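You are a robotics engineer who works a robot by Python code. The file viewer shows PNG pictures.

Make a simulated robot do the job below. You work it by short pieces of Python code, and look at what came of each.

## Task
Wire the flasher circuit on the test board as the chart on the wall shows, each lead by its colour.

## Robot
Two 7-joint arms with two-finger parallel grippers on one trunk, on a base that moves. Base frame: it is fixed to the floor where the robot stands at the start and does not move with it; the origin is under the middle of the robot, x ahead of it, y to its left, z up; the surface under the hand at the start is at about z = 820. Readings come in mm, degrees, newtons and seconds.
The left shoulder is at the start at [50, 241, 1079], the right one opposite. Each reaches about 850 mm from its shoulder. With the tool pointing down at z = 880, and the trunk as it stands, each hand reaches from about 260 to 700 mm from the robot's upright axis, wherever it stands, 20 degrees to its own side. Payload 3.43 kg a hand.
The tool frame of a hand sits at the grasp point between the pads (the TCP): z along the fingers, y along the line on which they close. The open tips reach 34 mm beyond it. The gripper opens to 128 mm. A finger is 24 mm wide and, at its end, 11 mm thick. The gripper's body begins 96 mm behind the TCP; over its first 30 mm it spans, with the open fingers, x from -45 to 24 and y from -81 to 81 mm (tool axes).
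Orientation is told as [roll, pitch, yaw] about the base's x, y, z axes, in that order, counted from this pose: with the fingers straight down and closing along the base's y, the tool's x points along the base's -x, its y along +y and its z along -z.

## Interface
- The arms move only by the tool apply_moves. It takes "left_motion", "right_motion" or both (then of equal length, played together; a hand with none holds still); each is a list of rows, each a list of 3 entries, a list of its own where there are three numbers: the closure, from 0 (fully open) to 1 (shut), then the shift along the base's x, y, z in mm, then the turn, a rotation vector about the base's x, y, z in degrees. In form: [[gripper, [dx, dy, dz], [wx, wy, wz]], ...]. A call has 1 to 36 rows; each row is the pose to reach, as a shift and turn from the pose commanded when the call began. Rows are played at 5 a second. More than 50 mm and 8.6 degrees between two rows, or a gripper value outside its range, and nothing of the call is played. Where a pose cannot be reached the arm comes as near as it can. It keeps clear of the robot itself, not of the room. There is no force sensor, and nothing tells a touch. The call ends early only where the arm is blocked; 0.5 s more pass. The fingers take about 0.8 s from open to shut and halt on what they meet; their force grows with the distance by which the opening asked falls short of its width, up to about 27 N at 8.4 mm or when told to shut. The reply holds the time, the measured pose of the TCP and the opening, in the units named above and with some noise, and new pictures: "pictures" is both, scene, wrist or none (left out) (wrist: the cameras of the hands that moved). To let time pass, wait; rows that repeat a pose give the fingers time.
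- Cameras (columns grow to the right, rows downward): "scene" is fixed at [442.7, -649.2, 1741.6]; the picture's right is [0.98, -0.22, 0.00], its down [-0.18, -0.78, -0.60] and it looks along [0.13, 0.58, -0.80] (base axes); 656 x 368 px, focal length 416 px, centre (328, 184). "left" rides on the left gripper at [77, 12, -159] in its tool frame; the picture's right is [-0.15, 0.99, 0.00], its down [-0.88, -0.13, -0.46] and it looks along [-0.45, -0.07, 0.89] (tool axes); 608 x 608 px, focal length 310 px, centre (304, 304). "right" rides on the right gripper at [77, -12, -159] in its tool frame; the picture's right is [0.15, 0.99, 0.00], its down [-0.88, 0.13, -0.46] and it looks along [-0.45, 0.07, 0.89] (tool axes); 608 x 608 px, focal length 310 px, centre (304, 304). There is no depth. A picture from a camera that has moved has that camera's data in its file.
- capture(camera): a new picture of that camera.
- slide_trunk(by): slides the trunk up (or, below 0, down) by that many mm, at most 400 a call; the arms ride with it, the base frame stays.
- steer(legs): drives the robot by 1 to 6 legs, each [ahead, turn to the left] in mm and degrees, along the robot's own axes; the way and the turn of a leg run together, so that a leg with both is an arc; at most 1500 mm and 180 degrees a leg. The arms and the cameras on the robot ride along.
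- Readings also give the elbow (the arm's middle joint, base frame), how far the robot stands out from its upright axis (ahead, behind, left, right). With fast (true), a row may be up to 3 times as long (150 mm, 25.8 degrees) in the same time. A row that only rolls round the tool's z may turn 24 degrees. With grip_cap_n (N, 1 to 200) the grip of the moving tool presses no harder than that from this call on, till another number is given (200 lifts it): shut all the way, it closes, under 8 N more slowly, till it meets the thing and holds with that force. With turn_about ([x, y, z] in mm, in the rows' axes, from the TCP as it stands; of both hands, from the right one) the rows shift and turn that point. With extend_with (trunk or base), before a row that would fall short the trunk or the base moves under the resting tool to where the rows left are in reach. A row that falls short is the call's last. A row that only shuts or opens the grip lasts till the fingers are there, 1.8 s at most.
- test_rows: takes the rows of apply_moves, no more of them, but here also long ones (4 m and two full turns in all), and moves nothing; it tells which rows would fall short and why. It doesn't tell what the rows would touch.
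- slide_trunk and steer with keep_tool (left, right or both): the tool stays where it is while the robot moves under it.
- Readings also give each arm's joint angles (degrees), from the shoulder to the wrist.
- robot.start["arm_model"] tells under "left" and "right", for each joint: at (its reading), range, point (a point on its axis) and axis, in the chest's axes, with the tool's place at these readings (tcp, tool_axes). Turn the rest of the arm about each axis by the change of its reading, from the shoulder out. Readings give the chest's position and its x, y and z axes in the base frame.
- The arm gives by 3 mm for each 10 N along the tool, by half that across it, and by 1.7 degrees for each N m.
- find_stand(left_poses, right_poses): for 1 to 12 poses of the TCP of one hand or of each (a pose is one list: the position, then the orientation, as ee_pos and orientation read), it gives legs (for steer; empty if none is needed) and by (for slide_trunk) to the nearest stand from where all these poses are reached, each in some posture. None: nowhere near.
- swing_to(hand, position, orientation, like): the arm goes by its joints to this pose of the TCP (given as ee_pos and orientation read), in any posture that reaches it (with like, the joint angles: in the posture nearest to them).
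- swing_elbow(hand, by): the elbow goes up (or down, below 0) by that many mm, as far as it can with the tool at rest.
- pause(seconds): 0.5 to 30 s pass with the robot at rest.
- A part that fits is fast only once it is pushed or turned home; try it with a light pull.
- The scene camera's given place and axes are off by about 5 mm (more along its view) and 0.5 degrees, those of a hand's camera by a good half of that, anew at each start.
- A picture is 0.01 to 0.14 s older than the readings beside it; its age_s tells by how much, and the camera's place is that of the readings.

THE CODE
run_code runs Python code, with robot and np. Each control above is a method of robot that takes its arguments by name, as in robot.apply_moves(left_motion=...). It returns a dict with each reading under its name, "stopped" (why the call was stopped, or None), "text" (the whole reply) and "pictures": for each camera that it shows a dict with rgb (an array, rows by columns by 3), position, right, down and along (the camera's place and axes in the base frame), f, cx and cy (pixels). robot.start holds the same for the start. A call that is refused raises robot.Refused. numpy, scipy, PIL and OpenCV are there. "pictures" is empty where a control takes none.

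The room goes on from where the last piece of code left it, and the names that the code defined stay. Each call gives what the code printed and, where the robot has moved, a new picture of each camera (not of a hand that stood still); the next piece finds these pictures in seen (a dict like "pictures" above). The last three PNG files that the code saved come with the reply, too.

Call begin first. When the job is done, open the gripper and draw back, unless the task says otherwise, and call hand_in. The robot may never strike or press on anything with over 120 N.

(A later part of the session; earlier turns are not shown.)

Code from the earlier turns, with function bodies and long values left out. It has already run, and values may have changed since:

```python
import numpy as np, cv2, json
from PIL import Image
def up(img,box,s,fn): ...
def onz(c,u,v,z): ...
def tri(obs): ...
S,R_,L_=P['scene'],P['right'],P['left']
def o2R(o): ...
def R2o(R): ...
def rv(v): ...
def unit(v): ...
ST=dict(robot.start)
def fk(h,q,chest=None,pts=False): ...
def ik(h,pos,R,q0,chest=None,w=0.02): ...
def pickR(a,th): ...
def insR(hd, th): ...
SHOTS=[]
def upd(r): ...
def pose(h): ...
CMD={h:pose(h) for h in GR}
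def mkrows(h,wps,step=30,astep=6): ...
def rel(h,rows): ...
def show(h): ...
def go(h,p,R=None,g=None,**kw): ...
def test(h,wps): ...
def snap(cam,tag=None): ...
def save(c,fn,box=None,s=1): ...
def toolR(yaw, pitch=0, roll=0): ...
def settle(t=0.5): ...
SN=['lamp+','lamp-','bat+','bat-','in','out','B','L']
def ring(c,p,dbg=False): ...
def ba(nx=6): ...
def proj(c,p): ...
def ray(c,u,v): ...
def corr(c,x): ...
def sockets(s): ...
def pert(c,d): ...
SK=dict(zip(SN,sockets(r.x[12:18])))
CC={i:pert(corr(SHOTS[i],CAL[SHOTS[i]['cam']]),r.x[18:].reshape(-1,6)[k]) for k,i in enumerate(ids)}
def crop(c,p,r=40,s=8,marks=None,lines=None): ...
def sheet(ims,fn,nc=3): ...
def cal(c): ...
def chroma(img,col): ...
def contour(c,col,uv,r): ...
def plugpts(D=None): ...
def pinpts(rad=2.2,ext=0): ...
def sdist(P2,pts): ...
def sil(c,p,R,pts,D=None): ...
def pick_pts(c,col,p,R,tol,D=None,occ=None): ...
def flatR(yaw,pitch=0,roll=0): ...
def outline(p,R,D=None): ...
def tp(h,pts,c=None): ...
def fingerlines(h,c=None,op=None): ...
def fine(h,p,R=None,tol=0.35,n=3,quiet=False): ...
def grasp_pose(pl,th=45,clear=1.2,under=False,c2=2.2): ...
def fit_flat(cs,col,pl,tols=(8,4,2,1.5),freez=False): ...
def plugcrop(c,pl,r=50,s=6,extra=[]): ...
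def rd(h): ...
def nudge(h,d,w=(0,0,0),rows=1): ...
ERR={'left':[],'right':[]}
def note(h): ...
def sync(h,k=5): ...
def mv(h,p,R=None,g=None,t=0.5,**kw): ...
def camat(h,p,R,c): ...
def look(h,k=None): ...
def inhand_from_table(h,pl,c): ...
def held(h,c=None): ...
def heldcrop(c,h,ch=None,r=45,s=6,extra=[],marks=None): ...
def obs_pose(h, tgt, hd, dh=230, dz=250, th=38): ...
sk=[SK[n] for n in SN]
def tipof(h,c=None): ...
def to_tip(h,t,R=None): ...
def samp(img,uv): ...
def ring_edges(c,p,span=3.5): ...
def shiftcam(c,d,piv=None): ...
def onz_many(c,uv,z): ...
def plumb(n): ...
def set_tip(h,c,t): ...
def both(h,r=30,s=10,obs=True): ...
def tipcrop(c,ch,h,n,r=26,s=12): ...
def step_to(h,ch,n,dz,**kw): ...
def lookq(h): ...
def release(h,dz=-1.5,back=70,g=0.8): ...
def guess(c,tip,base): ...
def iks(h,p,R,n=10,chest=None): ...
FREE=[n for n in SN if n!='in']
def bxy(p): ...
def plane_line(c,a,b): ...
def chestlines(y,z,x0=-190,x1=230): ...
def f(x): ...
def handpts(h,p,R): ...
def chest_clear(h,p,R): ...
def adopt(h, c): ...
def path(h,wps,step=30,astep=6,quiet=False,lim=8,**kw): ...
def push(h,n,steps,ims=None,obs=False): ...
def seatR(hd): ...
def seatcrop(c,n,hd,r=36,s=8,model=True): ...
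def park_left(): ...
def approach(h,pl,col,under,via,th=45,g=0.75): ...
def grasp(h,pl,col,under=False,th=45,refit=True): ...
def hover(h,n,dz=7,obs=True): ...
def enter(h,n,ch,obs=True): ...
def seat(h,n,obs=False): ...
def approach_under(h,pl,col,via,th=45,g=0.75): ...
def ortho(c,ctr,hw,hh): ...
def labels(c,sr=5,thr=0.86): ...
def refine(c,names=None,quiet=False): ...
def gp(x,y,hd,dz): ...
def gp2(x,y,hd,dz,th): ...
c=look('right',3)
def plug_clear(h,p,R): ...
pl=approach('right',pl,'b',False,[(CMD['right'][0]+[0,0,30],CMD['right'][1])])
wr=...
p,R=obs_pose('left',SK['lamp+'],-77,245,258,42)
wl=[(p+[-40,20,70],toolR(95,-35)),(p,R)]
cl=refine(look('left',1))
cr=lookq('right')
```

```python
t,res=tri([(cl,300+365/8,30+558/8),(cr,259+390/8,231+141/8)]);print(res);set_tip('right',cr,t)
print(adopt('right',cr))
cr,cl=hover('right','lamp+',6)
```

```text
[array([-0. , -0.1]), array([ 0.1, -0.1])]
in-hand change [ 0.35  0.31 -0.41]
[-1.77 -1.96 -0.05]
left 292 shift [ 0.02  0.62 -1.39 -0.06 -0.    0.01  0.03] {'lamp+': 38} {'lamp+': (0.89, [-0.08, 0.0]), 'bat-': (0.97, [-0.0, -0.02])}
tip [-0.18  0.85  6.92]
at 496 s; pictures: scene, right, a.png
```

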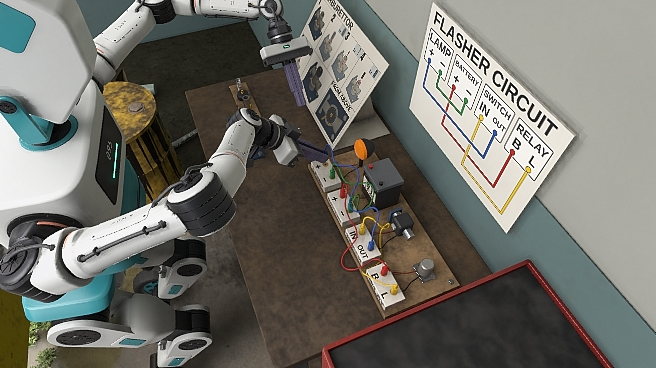

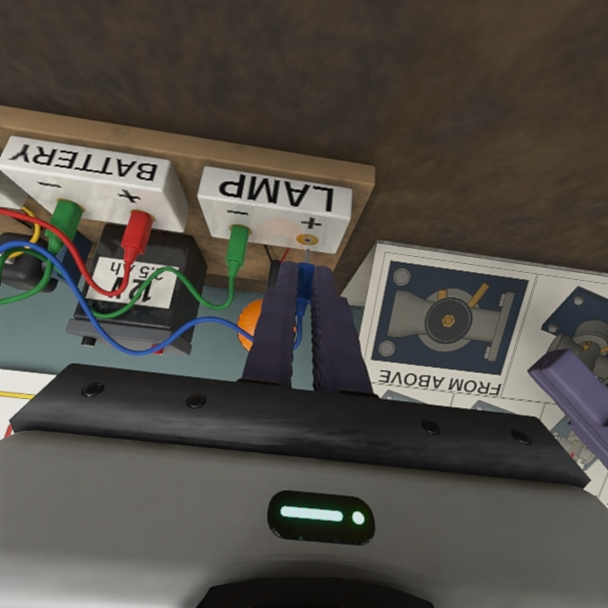

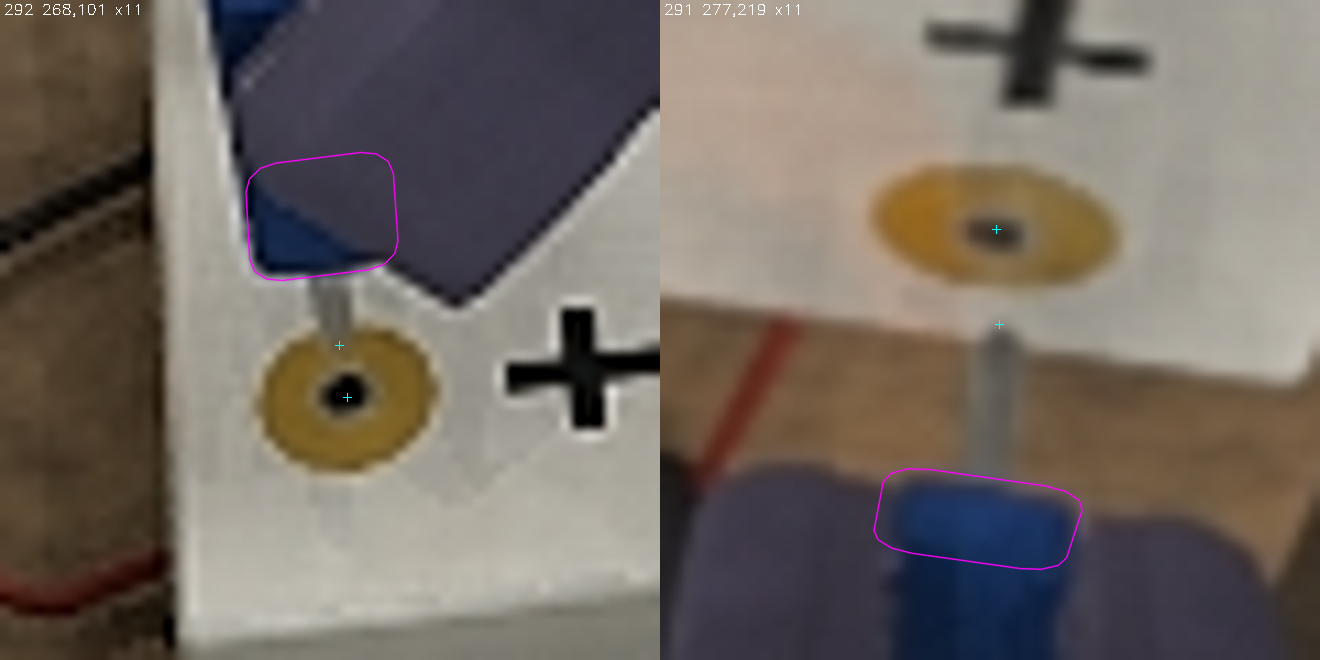

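```python
t,res=tri([(cl,268+335/11,101+346/11),(cr,277+339/11,219+327/11)]);print(res);set_tip('right',cr,t)
cr=enter('right','lamp+',cr)
```

```text
[array([0., 0.]), array([-0.,  0.])]
in-hand change [-0.27 -0.01  0.29]
move [-0.2  -0.9  -4.91]
right at [586.96  53.87 910.1 ] err [ 0.94  1.43  2.1   0.24 -0.16  0.01] open 10.4 chest z 1086.6
tip [-0.11 -0.11  1.74]
right at [587.05  53.96 909.1 ] err [-0.25  0.44  1.5   0.24 -0.16  0.01] open 10.4 chest z 1086.6
right at [587.05  53.96 904.37] err [ 0.75  1.34  1.43  0.26 -0.26  0.01] open 10.4 chest z 1086.6
tip [ 0.26 -0.21 -3.65]
at 500 s; pictures: scene, right, a.png
```

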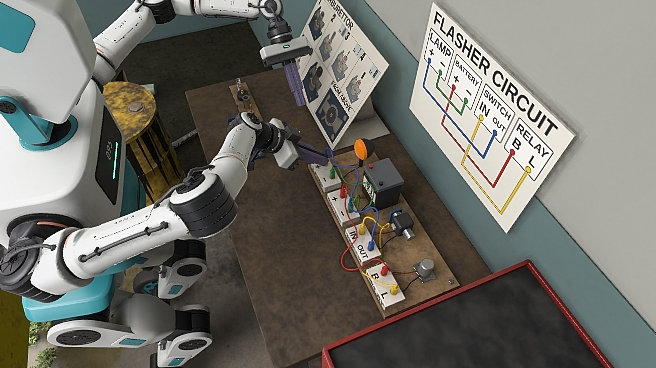

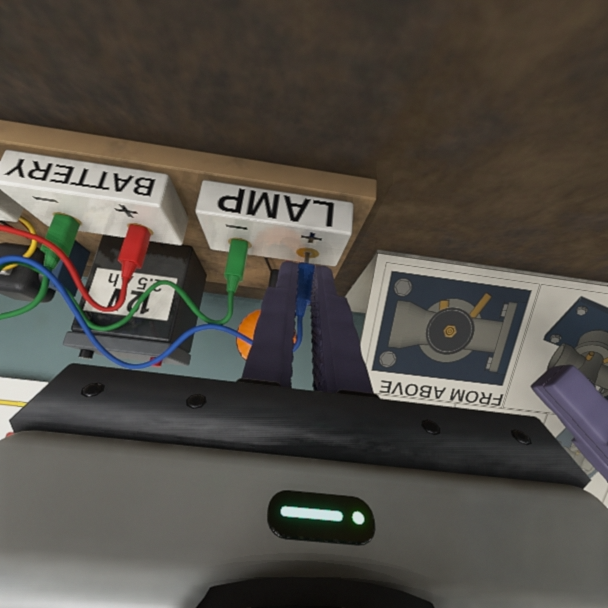

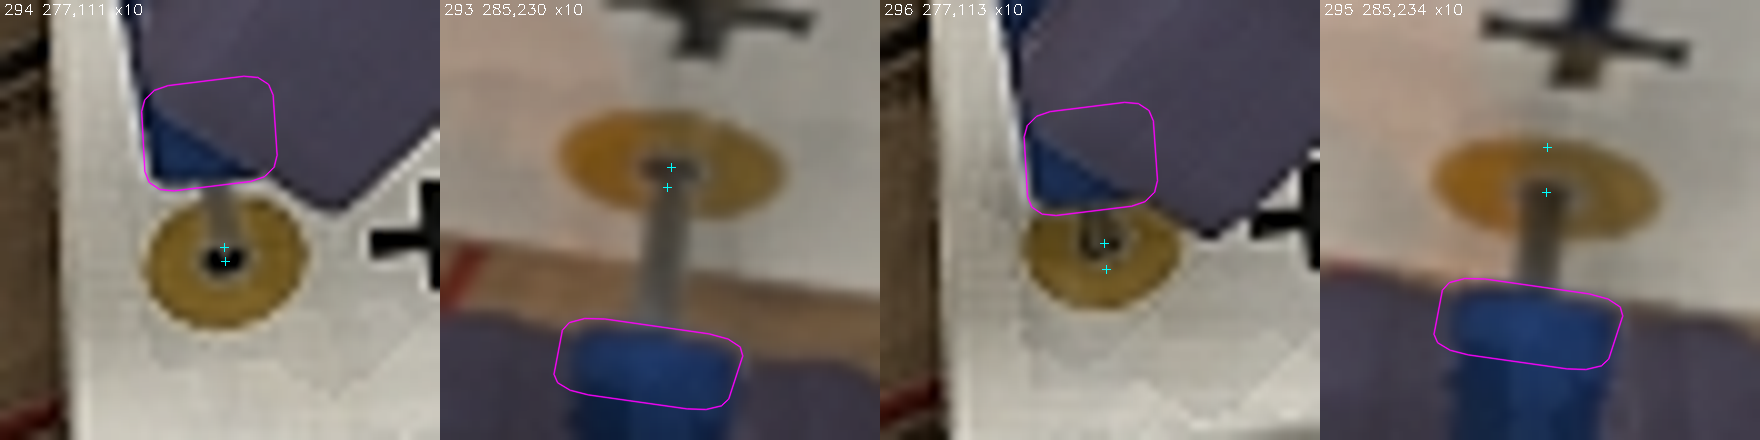

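```python
FREE[:]=[]
_ring=ring
ok=seat('right','lamp+');print(ok)
```

```text
cmd tip [ 0.28 -0.76 -8.66] seen [ 0.49 -0.21 -7.71] read [-0.15  0.64  1.03] open 10.4
cmd tip [  0.28  -0.76 -12.66] seen [ 0.43 -0.22 -9.  ] read [1.15 0.54 4.13] open 10.4
no landmarks
cmd tip [  0.28  -0.76 -15.66] seen [  0.28  -0.76 -15.66] read [1.25 1.14 5.63] open 10.4
no landmarks
cmd tip [  0.28  -0.76 -17.66] seen [  0.28  -0.76 -17.66] read [1.15 1.14 7.43] open 10.4
no landmarks
cmd tip [  0.28  -0.76 -19.16] seen [  0.28  -0.76 -19.16] read [0.35 0.64 6.83] open 10.4
no landmarks
cmd tip [  0.28  -0.76 -20.66] seen [  0.28  -0.76 -20.66] read [0.05 0.74 7.93] open 10.4
no landmarks
cmd tip [  0.28  -0.76 -22.16] seen [  0.28  -0.76 -22.16] read [0.25 1.64 8.53] open 10.4
no landmarks
cmd tip [  0.28  -0.76 -23.66] seen [  0.28  -0.76 -23.66] read [0.15 1.54 9.93] open 10.4
no landmarks
cmd tip [  0.28  -0.76 -25.16] seen [  0.28  -0.76 -25.16] read [ 0.15  1.74 11.43] open 10.4
False
at 510 s; pictures: scene, right, a.png
```

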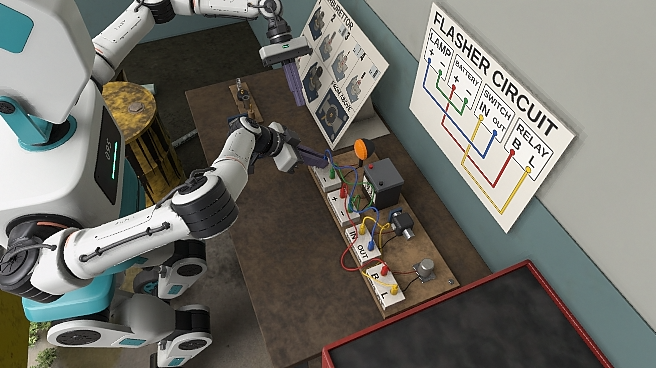

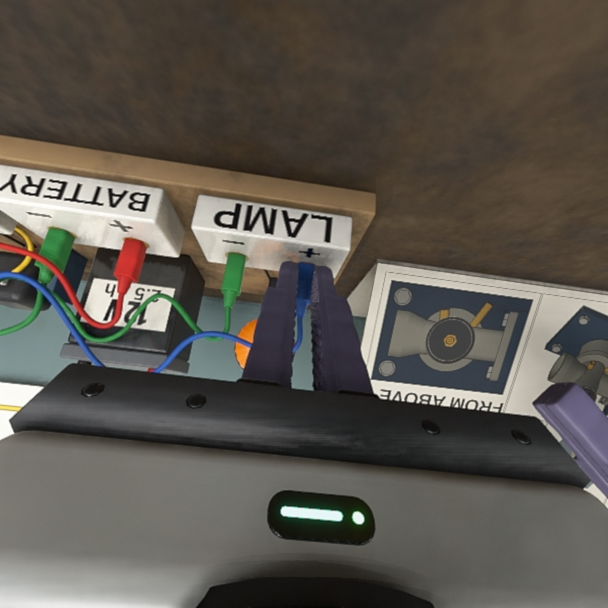

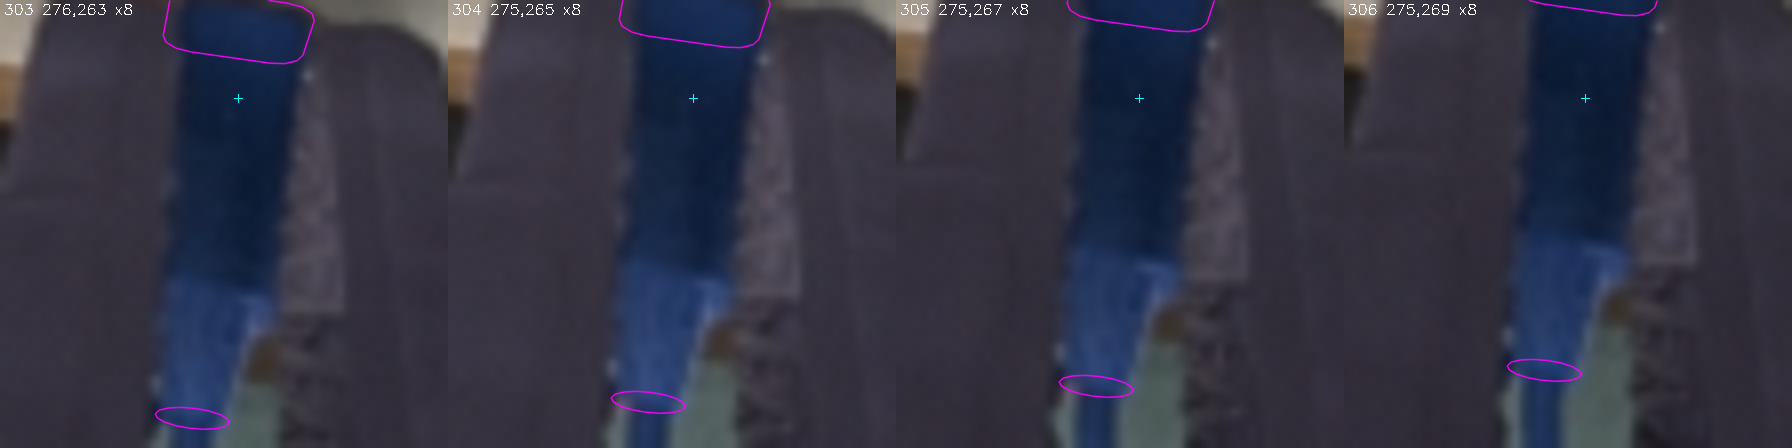

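```python
go('right',CMD['right'][0]+[0,0,10],step=3,quiet=True,lim=12);settle()
def lookr(h):
    c=snap(h);p,R=pose(h);d=refine(camat(h,p-[0.4,1.0,1.0],R,c),quiet=True);CC[c['id']]=d;return d
for i in range(298,307):
    c=SHOTS[i];p,R=c['pose']['right'];d=refine(camat('right',p-[0.4,1,1],R,c),quiet=True);print(i,tipof('right',d)-SK['lamp+'])
for dz in (0,2,-5,3.5):
    go('right',CMD['right'][0]+[0,0,dz],step=1.5,quiet=True,lim=12);settle();c=lookr('right');print(tipof('right')-SK['lamp+'],tipof('right',c)-SK['lamp+'],pose('right')[0]-CMD['right'][0])
cl=refine(look('left',1),quiet=True)
sheet([heldcrop(cl,'right',c,r=36,s=9,marks=sk),heldcrop(c,'right',r=36,s=9,marks=sk)],'a.png',2)
```

```text
298 [ 0.32 -0.19 -7.44]
299 [ 0.57 -0.21 -8.8 ]
300 [ 0.41 -0.16 -9.8 ]
301 [  0.58  -0.15 -10.06]
302 [  0.57  -0.06 -13.87]
303 [  0.08  -0.07 -13.81]
304 [  0.58  -0.04 -14.13]
305 [  0.41  -0.06 -14.04]
306 [  0.6    0.04 -14.11]
[  0.28  -0.76 -15.16] [  0.39  -0.02 -14.01] [0.95 1.34 2.33]
[  0.28  -0.76 -13.16] [  0.63   0.01 -14.19] [1.15 1.34 0.43]
[  0.28  -0.76 -18.16] [  0.75   0.02 -14.12] [0.85 1.24 5.23]
[  0.28  -0.76 -14.66] [  0.32  -0.02 -13.95] [1.05 1.34 1.93]
at 516 s; pictures: scene, a.png
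```

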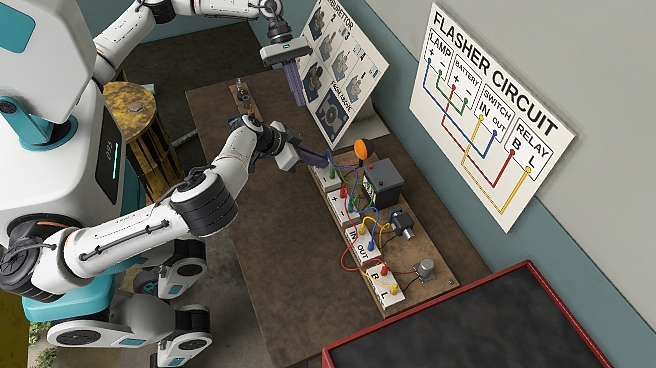

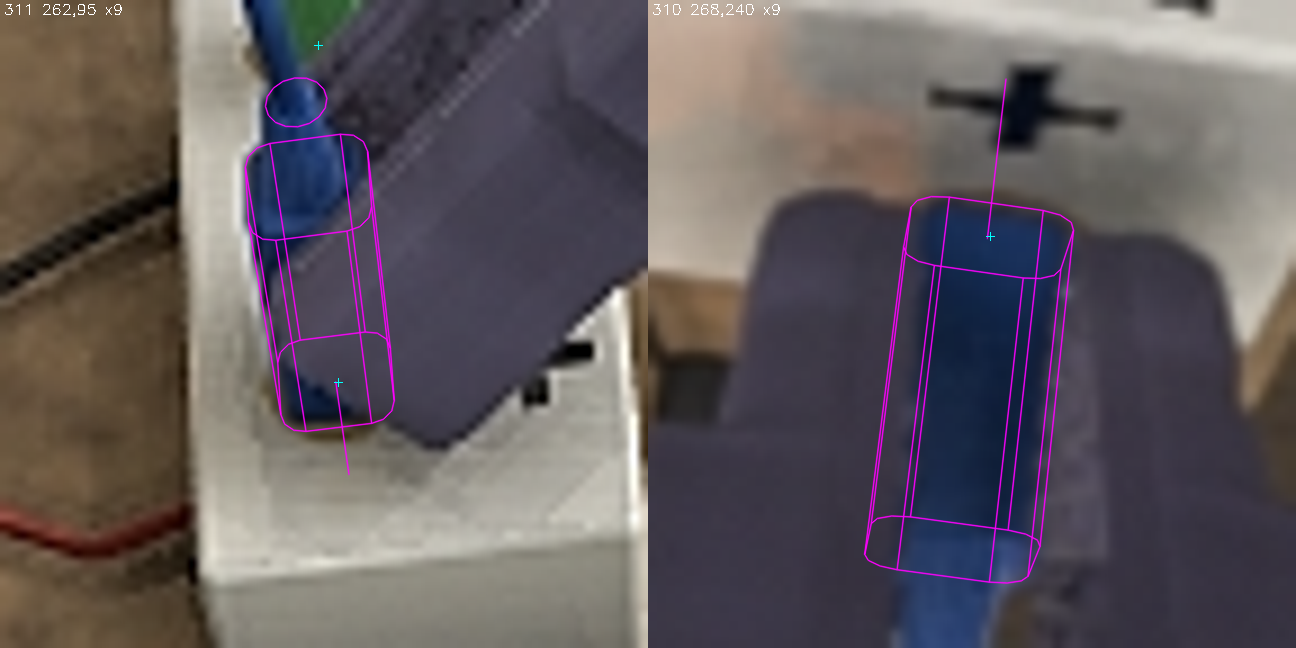

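```python
release('right',dz=0.5,back=80,g=0.82)
cl=refine(look('left',1),quiet=True)
path('left',[(CMD['left'][0]+[-60,20,80],None),((400,300,1110),toolR(50,-10),0.0)],quiet=True)
ims=[];ims2=[];VI=[]
for pair in (('lamp+','lamp-'),('bat+','bat-'),('in','out'),('B','L')):
    m=(SK[pair[0]]+SK[pair[1]])/2;hd=9.5 if pair[0]!='B' else -3
    R=toolR(hd,50);p=m-np.array([np.cos(np.radians(hd)),np.sin(np.radians(hd)),0])*85+[0,0,88]
    print(round(chest_clear('right',p,R)))
    go('right',p,R,g=0.45,quiet=True,step=20);settle();c=lookr('right');VI.append(c)
    for n in pair:
        ims.append(crop(c,SK[n]+[0,0,14],30,7));ims2.append(crop(c,SK[n]+[0,0,14],30,7,lines=outline(SK[n],seatR({'in':0,'L':-12}.get(n,9.5)))[:3]))
sheet(ims,'a.png',4);sheet(ims2,'b.png',4)
```

```text
right at [531.26  44.62 951.43] err [ 2.54  0.18  1.67  0.35  0.06 -0.35] open 23.7 chest z 1086.4
364
248
132
56
at 532 s; pictures: scene, right, left, a.png, b.png
```

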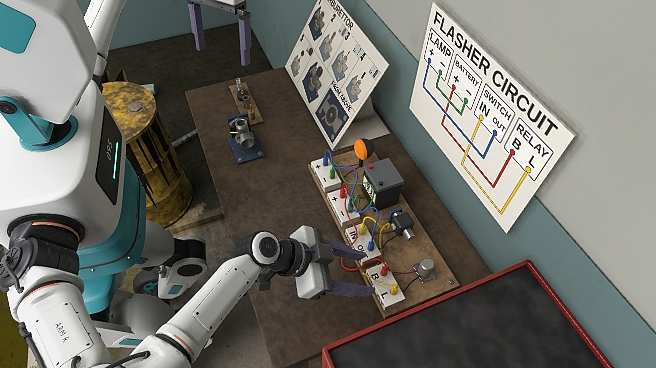

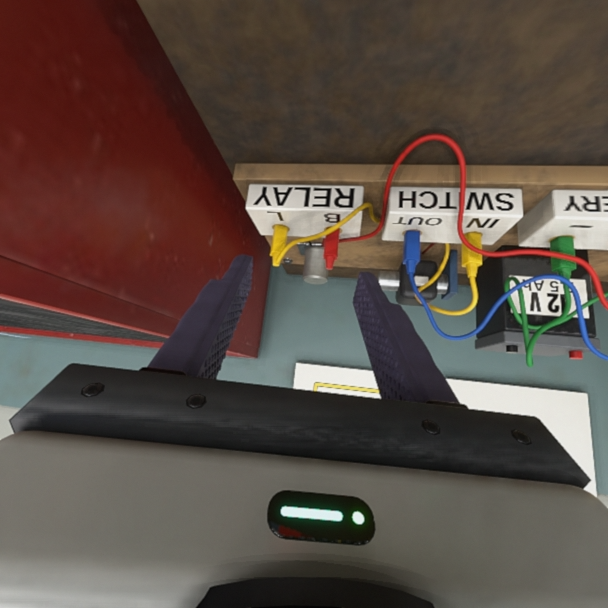

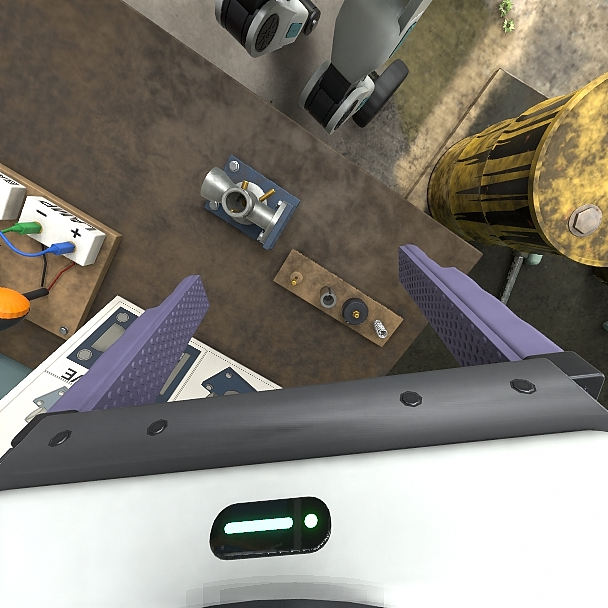

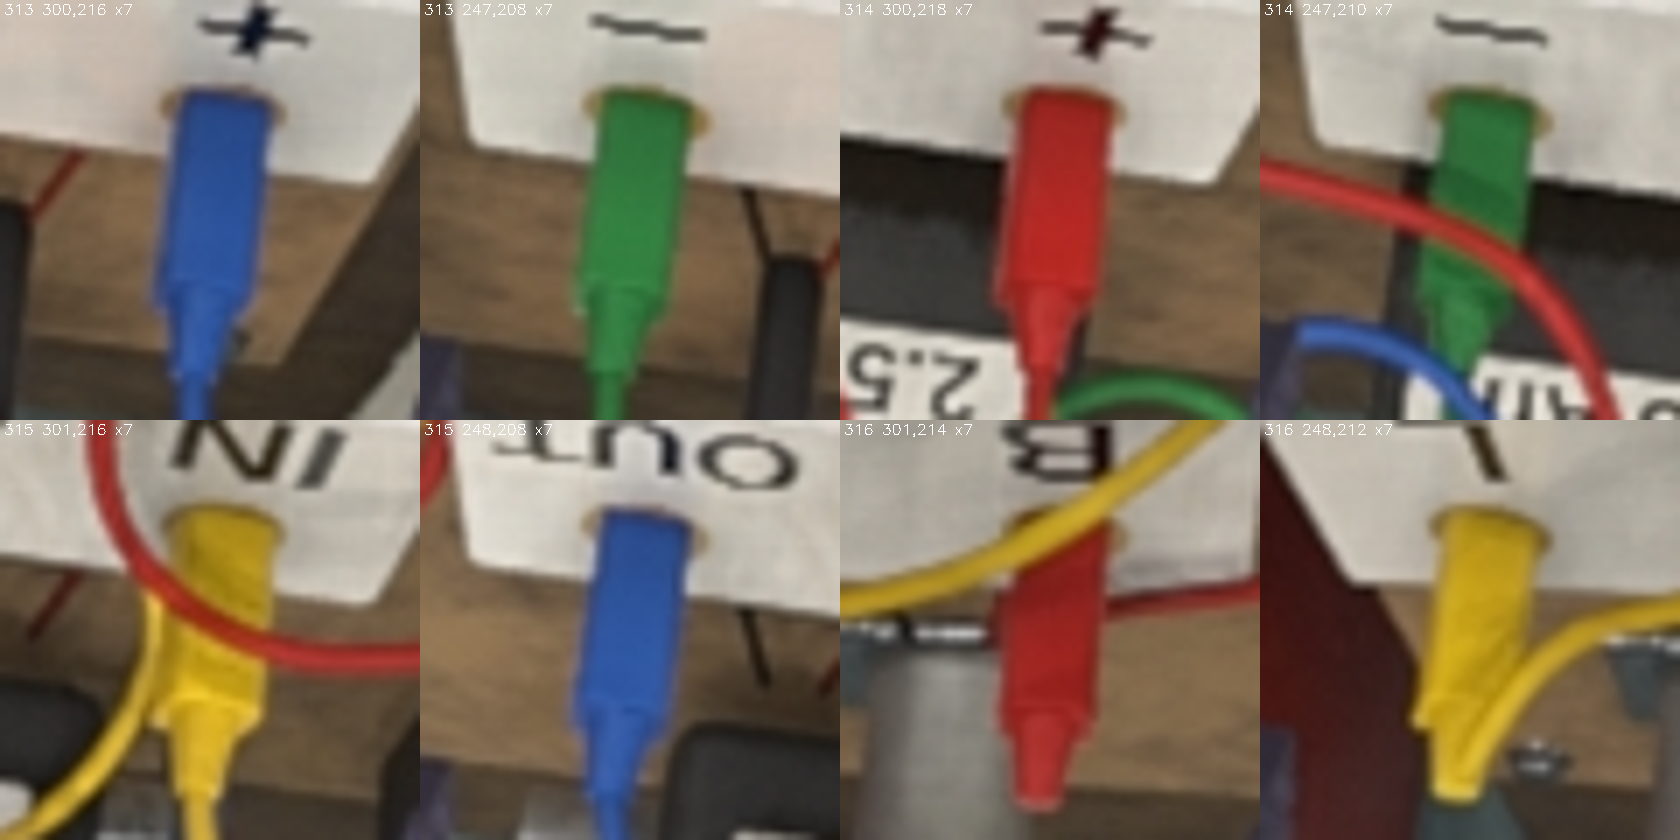

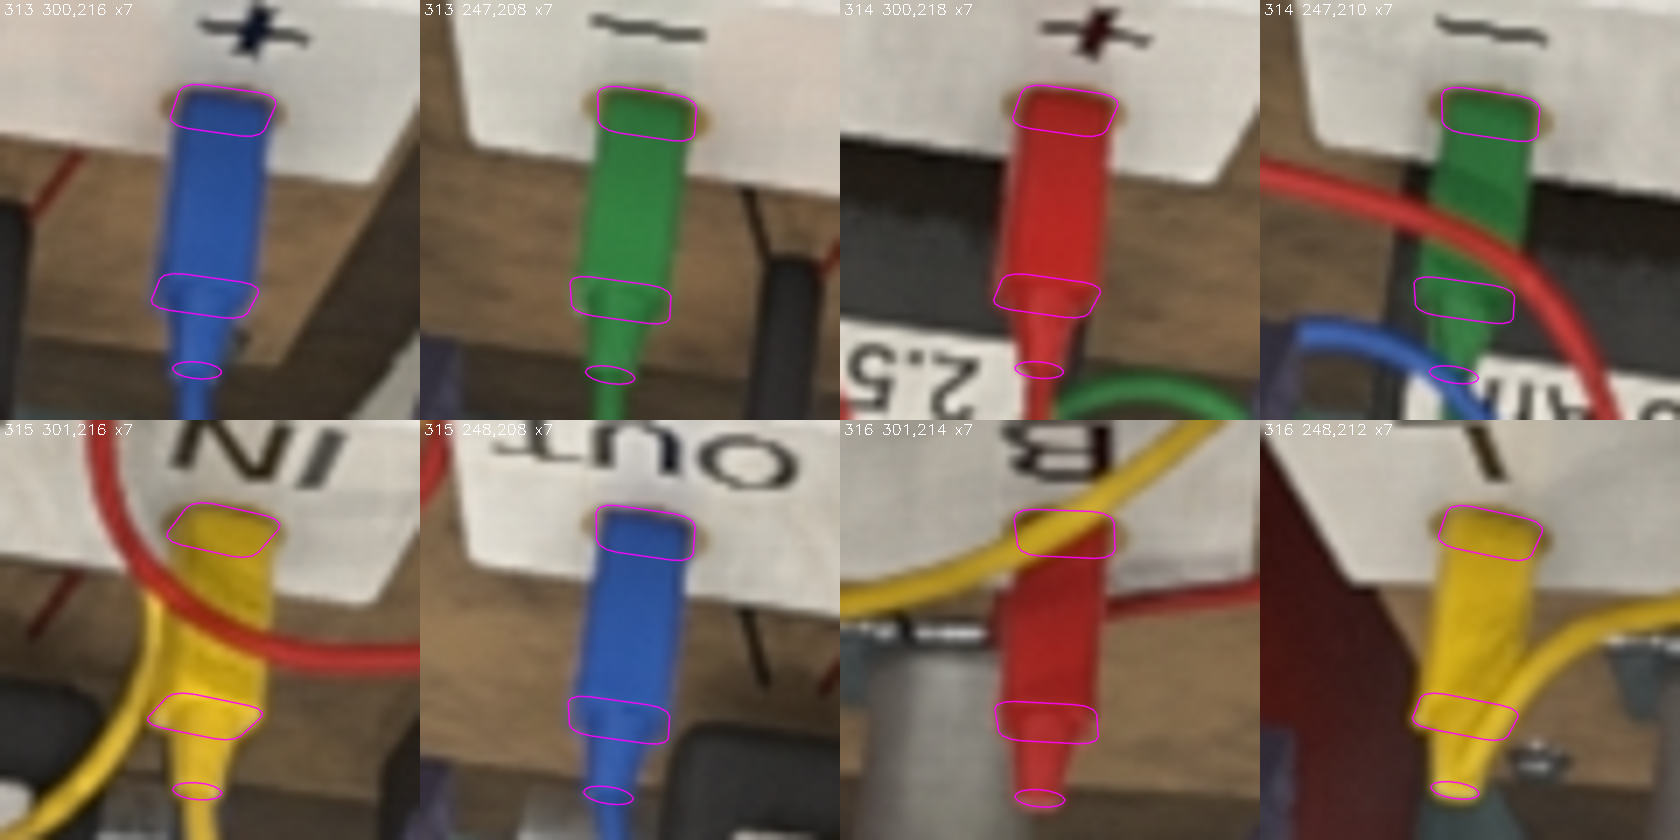

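```python
wr=[((520,-260,1020),toolR(0,35)),((520,-150,1090),toolR(9.5,15),0.0)]
path('right',wr);settle();c=lookr('right')
im=Image.fromarray(c['rgb']).rotate(180).crop((40,200,608,520)).resize((1420,800),Image.LANCZOS);im.save('a.png')
path('right',[((370,-230,1120),toolR(0,5),0.0)]);settle(5)
s1=snap('scene')
A=np.array(Image.fromarray(S['rgb']).crop((180,40,480,350)).resize((750,775),Image.LANCZOS));B=np.array(Image.fromarray(s1['rgb']).crop((180,40,480,350)).resize((750,775),Image.LANCZOS))
Image.fromarray(np.hstack([A,B])).save('b.png');print(ST['left_opening'],ST['right_opening'])
```

```text
right pos [ 521.5 -148.3 1090.3] ori [0.2, -15.0, 9.0] err [1.5 1.7 0.3] [ 0.2  0.  -0.4] open 128.0 q [129.3, 30.2, -105.1, 84.2, -67.2, 88.1, -137.6] elb [265.5, -381.3, 1258.6] chest [-0.9, 0.1, 1088.0]
right pos [ 371.  -229.6 1121.2] ori [0.1, -5.3, -0.1] err [1.  0.4 1.2] [ 0.1 -0.3 -0.1] open 128.0 q [143.6, 48.7, -105.3, 105.2, -54.0, 103.0, -123.6] elb [183.4, -461.6, 1261.7] chest [-0.2, -0.2, 1087.7]
128.0 128.0
at 541 s; pictures: scene, right, a.png, b.png
```

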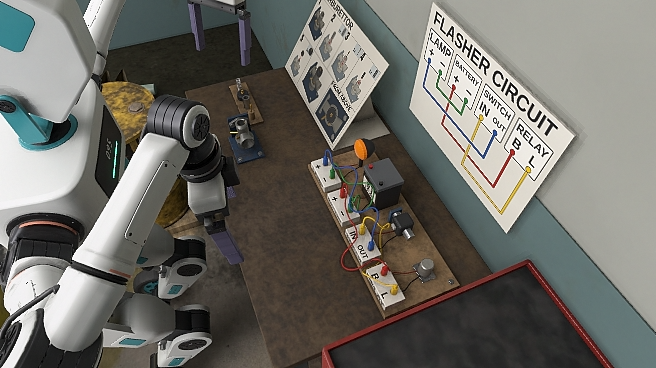

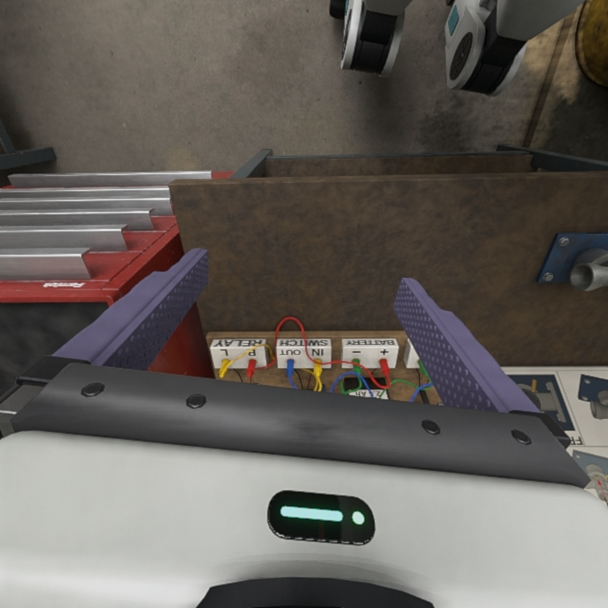

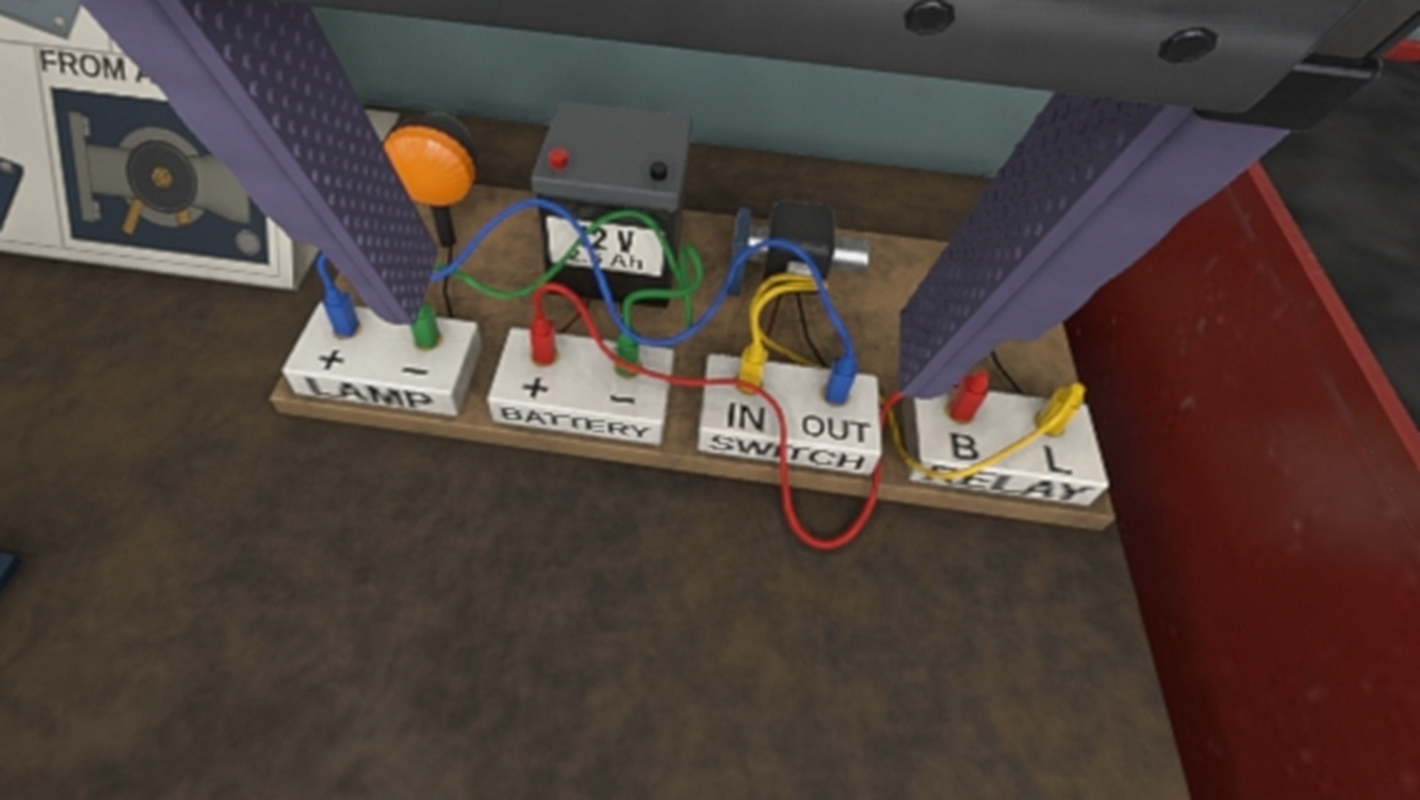

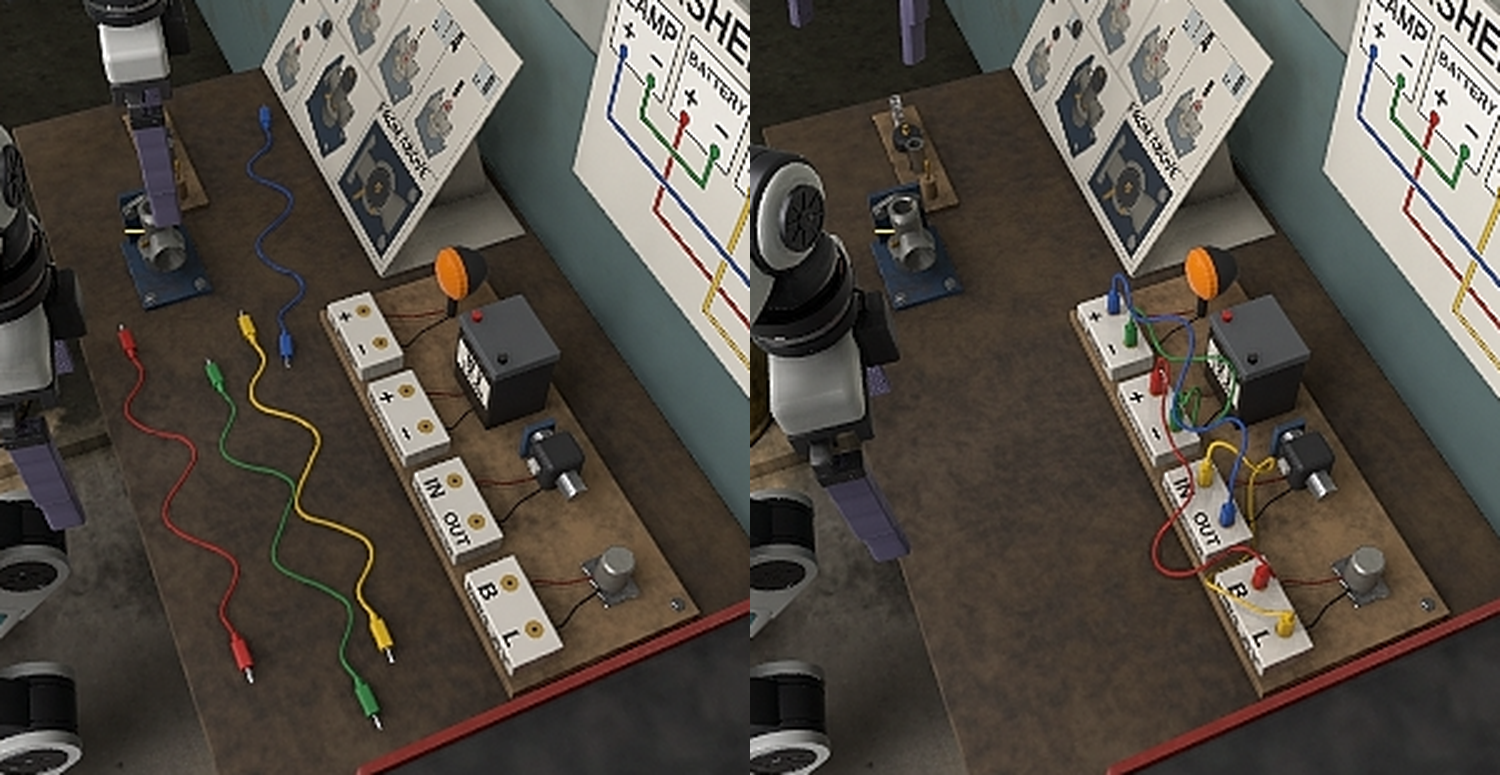

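Request:
hand_in()

```text
Handed in.
```

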